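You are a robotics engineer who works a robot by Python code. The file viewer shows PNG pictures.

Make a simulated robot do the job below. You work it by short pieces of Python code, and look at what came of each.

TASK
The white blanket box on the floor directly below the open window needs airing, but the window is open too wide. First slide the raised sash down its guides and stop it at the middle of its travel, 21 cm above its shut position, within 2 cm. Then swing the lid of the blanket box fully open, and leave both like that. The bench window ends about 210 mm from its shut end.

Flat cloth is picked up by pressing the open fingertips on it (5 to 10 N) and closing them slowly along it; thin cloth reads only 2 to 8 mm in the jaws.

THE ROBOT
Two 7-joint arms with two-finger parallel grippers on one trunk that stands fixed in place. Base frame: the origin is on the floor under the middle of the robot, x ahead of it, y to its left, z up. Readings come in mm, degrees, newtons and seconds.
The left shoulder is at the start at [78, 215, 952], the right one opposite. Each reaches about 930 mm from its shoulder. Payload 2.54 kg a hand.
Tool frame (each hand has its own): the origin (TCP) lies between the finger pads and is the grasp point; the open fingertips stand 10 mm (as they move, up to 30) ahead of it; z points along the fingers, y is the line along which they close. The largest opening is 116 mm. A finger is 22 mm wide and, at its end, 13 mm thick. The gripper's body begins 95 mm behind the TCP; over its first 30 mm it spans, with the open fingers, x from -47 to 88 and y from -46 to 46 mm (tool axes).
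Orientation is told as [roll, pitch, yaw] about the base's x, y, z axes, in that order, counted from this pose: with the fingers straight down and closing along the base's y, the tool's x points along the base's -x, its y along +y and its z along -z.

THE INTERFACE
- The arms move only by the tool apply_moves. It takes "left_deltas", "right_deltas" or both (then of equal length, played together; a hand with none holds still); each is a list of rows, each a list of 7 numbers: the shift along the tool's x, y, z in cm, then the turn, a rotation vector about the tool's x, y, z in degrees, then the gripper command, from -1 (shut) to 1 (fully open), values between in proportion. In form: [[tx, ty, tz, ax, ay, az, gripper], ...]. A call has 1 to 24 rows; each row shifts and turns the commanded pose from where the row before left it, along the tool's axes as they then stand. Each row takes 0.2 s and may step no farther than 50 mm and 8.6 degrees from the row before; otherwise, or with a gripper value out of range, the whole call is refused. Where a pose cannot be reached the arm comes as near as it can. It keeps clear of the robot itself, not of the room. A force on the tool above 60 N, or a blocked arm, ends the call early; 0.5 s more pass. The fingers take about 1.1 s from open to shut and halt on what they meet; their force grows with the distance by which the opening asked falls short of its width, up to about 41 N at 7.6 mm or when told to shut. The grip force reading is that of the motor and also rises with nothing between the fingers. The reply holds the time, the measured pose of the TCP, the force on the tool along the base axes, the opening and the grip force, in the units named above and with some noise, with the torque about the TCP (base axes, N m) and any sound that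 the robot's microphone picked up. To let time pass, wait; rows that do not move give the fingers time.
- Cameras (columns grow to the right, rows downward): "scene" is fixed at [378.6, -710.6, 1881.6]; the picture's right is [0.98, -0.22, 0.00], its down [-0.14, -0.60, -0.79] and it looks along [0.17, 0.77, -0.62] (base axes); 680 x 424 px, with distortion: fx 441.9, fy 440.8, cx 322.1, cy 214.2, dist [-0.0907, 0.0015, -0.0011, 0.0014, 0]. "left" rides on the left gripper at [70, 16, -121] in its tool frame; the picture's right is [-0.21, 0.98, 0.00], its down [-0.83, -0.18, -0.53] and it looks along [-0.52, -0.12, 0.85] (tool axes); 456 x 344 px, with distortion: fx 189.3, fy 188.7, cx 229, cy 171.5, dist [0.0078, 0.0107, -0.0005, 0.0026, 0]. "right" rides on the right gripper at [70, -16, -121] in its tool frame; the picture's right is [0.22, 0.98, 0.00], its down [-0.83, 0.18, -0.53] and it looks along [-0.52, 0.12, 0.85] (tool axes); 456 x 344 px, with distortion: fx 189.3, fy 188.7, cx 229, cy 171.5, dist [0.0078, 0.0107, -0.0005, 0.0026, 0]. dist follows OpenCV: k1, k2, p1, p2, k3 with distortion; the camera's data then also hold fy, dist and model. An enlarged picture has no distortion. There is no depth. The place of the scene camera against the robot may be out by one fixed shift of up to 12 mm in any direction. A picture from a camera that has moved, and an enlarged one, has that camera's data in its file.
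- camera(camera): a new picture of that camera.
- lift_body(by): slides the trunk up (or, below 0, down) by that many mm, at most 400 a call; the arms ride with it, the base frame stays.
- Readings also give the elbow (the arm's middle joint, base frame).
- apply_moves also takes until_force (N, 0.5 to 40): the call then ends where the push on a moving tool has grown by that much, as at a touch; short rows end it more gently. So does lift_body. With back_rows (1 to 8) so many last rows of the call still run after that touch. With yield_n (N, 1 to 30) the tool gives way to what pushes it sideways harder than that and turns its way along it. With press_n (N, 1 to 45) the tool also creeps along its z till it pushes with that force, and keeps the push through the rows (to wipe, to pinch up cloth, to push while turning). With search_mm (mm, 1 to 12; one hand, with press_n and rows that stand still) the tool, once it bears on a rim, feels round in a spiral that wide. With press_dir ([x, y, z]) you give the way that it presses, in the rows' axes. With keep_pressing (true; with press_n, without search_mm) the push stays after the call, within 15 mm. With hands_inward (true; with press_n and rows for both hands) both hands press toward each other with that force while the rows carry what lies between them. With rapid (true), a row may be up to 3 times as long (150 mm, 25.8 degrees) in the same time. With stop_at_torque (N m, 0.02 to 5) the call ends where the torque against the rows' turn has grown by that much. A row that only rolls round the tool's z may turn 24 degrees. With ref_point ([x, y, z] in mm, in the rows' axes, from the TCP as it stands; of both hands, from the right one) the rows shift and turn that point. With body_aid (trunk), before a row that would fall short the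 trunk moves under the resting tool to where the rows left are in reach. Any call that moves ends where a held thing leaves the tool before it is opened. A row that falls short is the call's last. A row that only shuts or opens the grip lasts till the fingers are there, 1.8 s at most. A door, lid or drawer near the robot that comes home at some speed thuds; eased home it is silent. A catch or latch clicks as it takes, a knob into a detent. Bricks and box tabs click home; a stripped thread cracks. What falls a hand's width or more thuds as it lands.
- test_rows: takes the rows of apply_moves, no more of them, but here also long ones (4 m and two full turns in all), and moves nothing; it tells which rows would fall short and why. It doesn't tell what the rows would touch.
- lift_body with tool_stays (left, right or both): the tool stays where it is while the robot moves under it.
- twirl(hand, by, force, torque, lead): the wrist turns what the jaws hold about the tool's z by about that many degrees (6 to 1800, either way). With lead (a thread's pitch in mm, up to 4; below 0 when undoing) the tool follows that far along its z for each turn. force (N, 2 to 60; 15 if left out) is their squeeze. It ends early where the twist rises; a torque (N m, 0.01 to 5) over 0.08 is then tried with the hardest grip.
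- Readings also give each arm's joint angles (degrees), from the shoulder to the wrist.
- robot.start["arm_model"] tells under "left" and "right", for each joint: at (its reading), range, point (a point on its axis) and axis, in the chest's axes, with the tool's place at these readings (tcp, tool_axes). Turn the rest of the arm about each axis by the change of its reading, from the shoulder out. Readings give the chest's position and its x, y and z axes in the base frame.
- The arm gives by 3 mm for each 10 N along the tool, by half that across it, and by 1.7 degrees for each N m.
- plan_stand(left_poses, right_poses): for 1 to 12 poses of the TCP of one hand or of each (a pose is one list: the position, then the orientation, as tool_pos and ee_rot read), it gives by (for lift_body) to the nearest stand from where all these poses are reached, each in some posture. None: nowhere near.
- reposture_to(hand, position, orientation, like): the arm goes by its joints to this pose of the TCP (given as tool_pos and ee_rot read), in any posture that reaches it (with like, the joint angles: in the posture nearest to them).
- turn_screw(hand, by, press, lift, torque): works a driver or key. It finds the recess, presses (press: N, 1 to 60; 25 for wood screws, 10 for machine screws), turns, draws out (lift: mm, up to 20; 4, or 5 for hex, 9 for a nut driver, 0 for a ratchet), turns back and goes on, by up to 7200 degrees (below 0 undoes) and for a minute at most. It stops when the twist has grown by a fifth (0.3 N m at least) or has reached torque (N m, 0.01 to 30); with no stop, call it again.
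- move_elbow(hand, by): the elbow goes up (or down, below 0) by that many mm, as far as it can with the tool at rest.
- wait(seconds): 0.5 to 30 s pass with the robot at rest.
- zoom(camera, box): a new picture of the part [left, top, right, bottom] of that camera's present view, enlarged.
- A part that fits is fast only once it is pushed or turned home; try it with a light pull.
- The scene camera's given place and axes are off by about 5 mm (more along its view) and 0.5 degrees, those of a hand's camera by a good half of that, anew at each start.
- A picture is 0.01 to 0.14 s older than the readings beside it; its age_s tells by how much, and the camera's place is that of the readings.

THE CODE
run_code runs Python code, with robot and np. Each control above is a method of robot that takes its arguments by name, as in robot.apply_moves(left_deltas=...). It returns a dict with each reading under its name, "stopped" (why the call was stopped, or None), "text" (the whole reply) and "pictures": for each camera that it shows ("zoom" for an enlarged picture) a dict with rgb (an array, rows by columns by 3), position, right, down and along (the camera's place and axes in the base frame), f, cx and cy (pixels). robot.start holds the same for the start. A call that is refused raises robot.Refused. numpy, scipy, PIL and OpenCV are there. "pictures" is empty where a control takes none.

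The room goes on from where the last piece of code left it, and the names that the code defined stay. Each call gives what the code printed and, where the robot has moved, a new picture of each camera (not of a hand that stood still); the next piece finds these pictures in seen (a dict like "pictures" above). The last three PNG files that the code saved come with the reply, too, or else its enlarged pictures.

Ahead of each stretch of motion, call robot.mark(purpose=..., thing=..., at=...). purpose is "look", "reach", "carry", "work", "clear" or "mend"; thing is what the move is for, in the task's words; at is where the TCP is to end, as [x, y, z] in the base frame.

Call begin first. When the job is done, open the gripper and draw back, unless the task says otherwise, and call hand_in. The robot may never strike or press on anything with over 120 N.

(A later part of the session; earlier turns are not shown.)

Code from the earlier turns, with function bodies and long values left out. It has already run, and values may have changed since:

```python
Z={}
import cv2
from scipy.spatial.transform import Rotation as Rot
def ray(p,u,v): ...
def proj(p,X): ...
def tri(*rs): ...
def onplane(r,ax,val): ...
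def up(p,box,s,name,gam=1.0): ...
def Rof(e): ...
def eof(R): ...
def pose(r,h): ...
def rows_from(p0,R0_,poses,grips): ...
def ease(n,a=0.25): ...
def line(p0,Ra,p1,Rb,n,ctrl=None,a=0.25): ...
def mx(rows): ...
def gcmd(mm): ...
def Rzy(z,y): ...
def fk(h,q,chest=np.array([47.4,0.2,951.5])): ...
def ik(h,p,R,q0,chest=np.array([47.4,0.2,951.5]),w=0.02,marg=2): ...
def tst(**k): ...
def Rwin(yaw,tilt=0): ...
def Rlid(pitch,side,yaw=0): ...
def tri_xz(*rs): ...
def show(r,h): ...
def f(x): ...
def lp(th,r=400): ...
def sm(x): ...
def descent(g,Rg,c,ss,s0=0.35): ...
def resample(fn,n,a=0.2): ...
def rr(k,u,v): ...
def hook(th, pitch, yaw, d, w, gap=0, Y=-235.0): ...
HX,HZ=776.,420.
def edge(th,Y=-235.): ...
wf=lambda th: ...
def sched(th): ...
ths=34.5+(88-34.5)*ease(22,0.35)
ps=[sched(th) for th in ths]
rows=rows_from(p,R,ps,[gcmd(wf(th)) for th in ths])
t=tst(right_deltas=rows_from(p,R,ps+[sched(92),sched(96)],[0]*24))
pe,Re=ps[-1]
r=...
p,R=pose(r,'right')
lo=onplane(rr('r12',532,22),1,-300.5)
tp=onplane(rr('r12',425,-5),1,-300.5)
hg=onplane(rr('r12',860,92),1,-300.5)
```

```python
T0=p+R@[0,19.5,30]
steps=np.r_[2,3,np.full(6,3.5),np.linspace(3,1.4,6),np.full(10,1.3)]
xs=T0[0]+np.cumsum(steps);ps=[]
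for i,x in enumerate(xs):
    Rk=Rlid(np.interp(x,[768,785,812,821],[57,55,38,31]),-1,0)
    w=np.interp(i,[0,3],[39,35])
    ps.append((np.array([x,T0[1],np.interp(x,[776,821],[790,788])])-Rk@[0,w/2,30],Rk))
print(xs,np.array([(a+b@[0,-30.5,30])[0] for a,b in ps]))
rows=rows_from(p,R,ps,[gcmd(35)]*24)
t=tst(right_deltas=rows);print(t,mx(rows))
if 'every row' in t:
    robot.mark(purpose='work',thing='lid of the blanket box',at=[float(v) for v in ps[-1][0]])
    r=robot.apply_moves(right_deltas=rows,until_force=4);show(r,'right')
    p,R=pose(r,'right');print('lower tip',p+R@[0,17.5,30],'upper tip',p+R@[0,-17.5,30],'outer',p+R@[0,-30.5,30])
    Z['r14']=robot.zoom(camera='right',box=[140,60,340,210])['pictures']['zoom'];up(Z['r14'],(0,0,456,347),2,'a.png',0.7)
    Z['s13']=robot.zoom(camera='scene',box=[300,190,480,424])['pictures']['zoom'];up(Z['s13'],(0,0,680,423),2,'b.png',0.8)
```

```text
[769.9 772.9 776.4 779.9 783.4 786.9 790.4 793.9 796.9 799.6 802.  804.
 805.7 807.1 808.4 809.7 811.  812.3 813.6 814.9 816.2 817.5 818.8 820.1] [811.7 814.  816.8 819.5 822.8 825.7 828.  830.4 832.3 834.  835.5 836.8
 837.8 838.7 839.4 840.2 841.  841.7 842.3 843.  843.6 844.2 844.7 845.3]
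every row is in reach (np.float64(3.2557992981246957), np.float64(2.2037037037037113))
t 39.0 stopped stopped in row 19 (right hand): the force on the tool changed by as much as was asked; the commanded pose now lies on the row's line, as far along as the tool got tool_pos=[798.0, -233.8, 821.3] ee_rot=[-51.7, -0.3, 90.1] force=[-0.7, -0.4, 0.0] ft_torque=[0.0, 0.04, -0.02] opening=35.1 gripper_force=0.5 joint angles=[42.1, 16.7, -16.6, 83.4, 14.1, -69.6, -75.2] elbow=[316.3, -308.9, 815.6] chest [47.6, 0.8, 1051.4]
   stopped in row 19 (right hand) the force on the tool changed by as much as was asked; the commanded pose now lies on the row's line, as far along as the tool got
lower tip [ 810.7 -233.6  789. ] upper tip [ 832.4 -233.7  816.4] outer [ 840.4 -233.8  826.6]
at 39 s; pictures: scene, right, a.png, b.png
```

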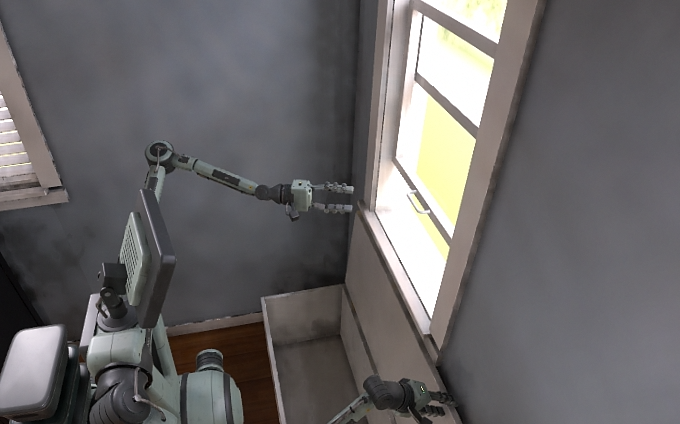

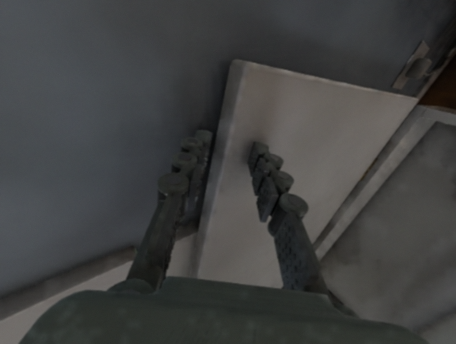

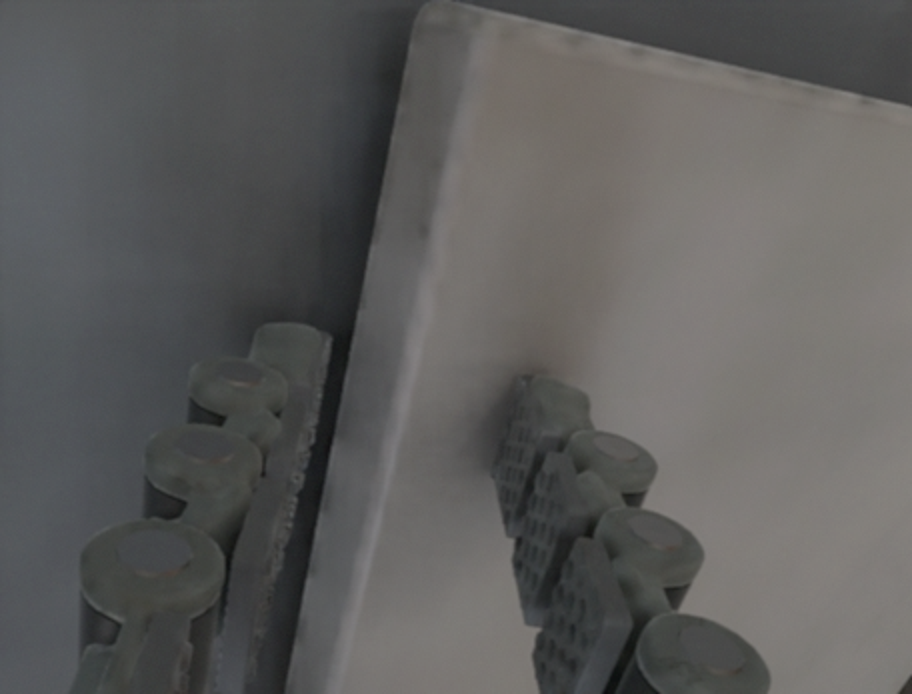

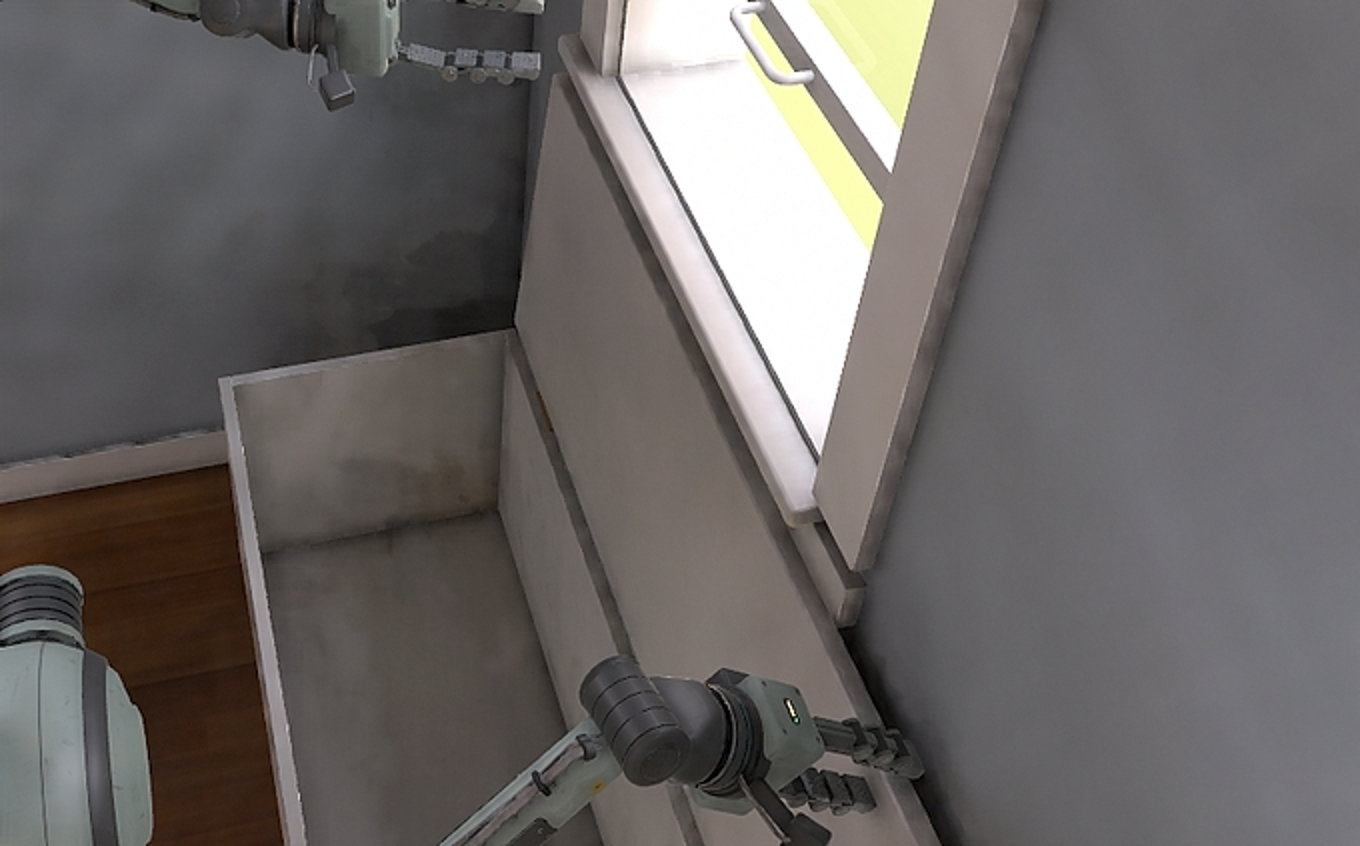

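```python
Z['s14']=robot.zoom(camera='scene',box=[405,340,485,420])['pictures']['zoom'];up(Z['s14'],(0,0,680,423),2,'a.png',0.7)
Z['r15']=robot.zoom(camera='right',box=[130,190,250,290])['pictures']['zoom'];up(Z['r15'],(0,0,456,347),2,'b.png',0.6)
a=onplane(rr('s13',553,75),1,600.3);b=onplane(rr('s13',514,323),1,600.3);print(a,b,90+np.degrees(np.arctan2(a[0]-b[0],a[2]-b[2])))
print('top edge',onplane(rr('r14',343,370),2,810),'underside edge',onplane(rr('r14',415,370),2,812))
```

```text
[810.3 600.3 816.5] [777.8 600.3 420. ] 94.6835895335898
top edge [ 834.3 -236.9  810. ] underside edge [ 812.5 -247.6  812. ]
at 39 s; pictures: a.png, b.png
```

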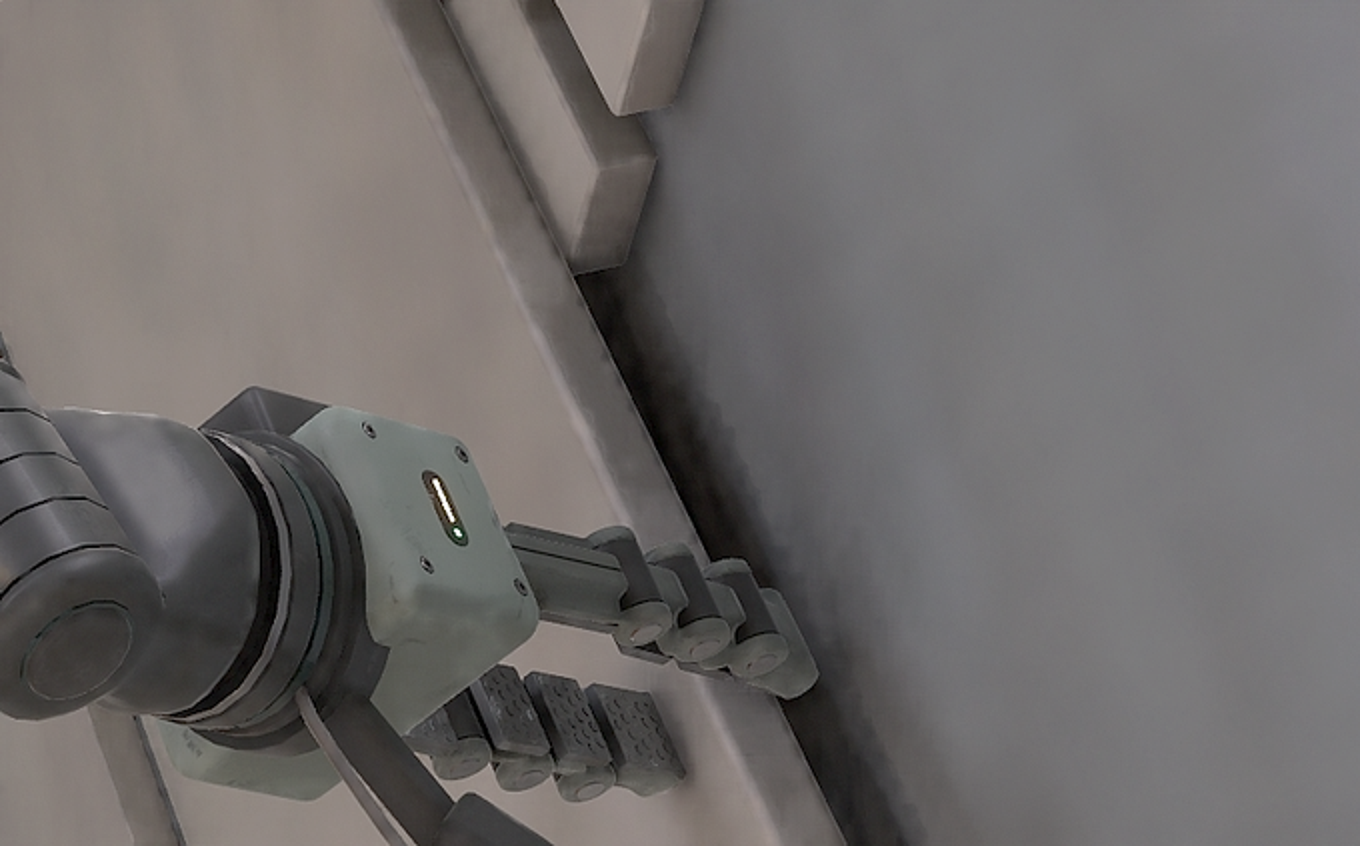

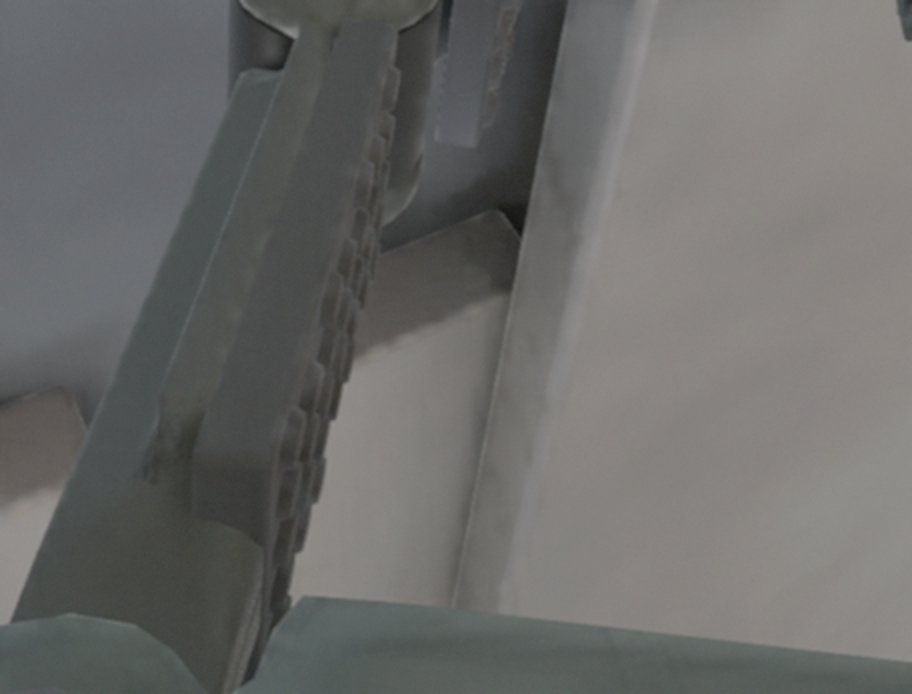

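```python
p,R=pose(r,'right')
out=p-170*R[:,2]+[0,20,0]
ps=line(p,R,out,R,12,a=0.35)
rows=rows_from(p,R,ps,np.interp(np.arange(12),[3,11],[gcmd(35),1]))
t=tst(right_deltas=rows);print(t)
if 'every row' in t:
    robot.mark(purpose='clear',thing='lid of the blanket box',at=[float(v) for v in out])
    r=robot.apply_moves(right_deltas=rows);show(r,'right')
    Z['s15']=robot.zoom(camera='scene',box=[300,190,480,424])['pictures']['zoom']
    Z['s16']=robot.zoom(camera='scene',box=[385,0,505,100])['pictures']['zoom']
    def shift(a,b,box):
        x0,y0,x1,y1=box;m=cv2.matchTemplate(b['rgb'],a['rgb'][y0:y1,x0:x1],cv2.TM_CCOEFF_NORMED);_,v,_,l=cv2.minMaxLoc(m);return l[0]-x0,l[1]-y0,round(v,2)
    print('sash shift px',shift(Z['s10'],Z['s16'],(195,25,270,95)),'lid shift px',shift(Z['s13'],Z['s15'],(268,30,290,70)))
    L=robot.camera(camera='left')['pictures']['left']
    print('left cam: sash bottom',onplane(ray(L,258,231),0,891),'sill',onplane(ray(L,343,199),0,988))
```

```text
every row is in reach
t 41.9 stopped None tool_pos=[664.0, -215.0, 927.8] ee_rot=[-52.4, -0.3, 90.2] force=[0.2, 0.3, -0.3] ft_torque=[-0.02, 0.02, 0.01] opening=115.5 gripper_force=0.1 joint angles=[38.4, 20.2, -13.8, 115.9, 15.9, -96.6, -69.0] elbow=[297.1, -332.6, 804.7] chest [49.0, 0.3, 1051.6]
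sash shift px (0, 0, 1.0) lid shift px (0, 0, 0.99)
left cam: sash bottom [ 891.   483.2 1107.9] sill [988.  488.3 893.2]
at 42 s; pictures: scene, right, 165_zoom.png, 166_zoom.png
```

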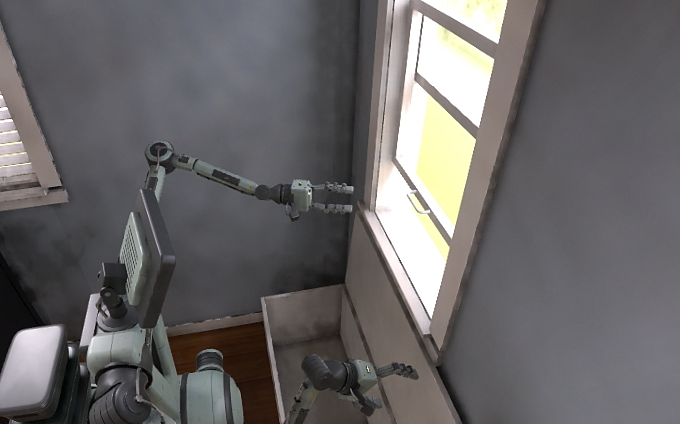

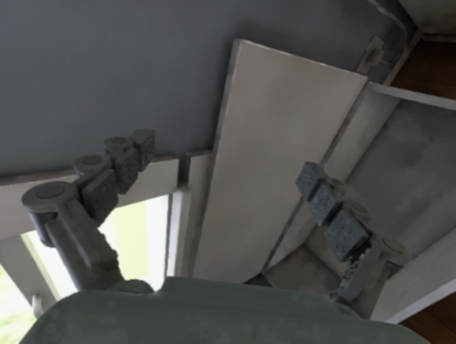

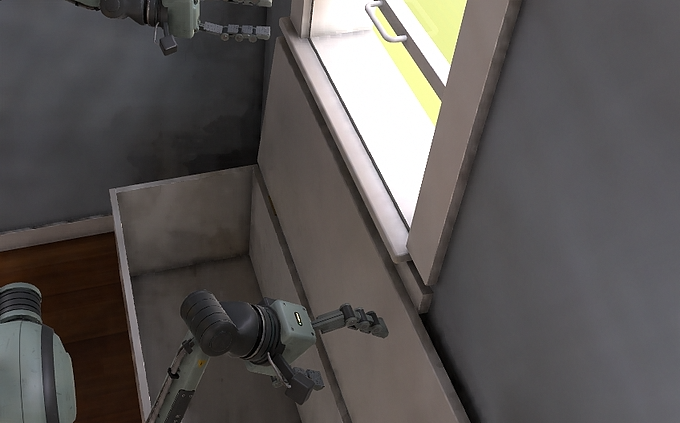

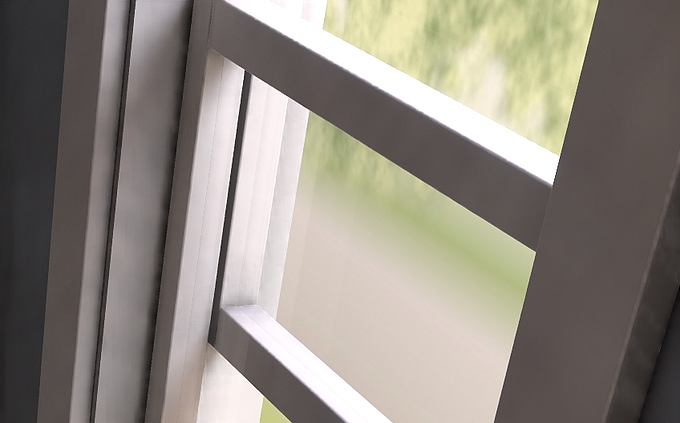

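Request:
hand_in()

```text
Handed in.
```

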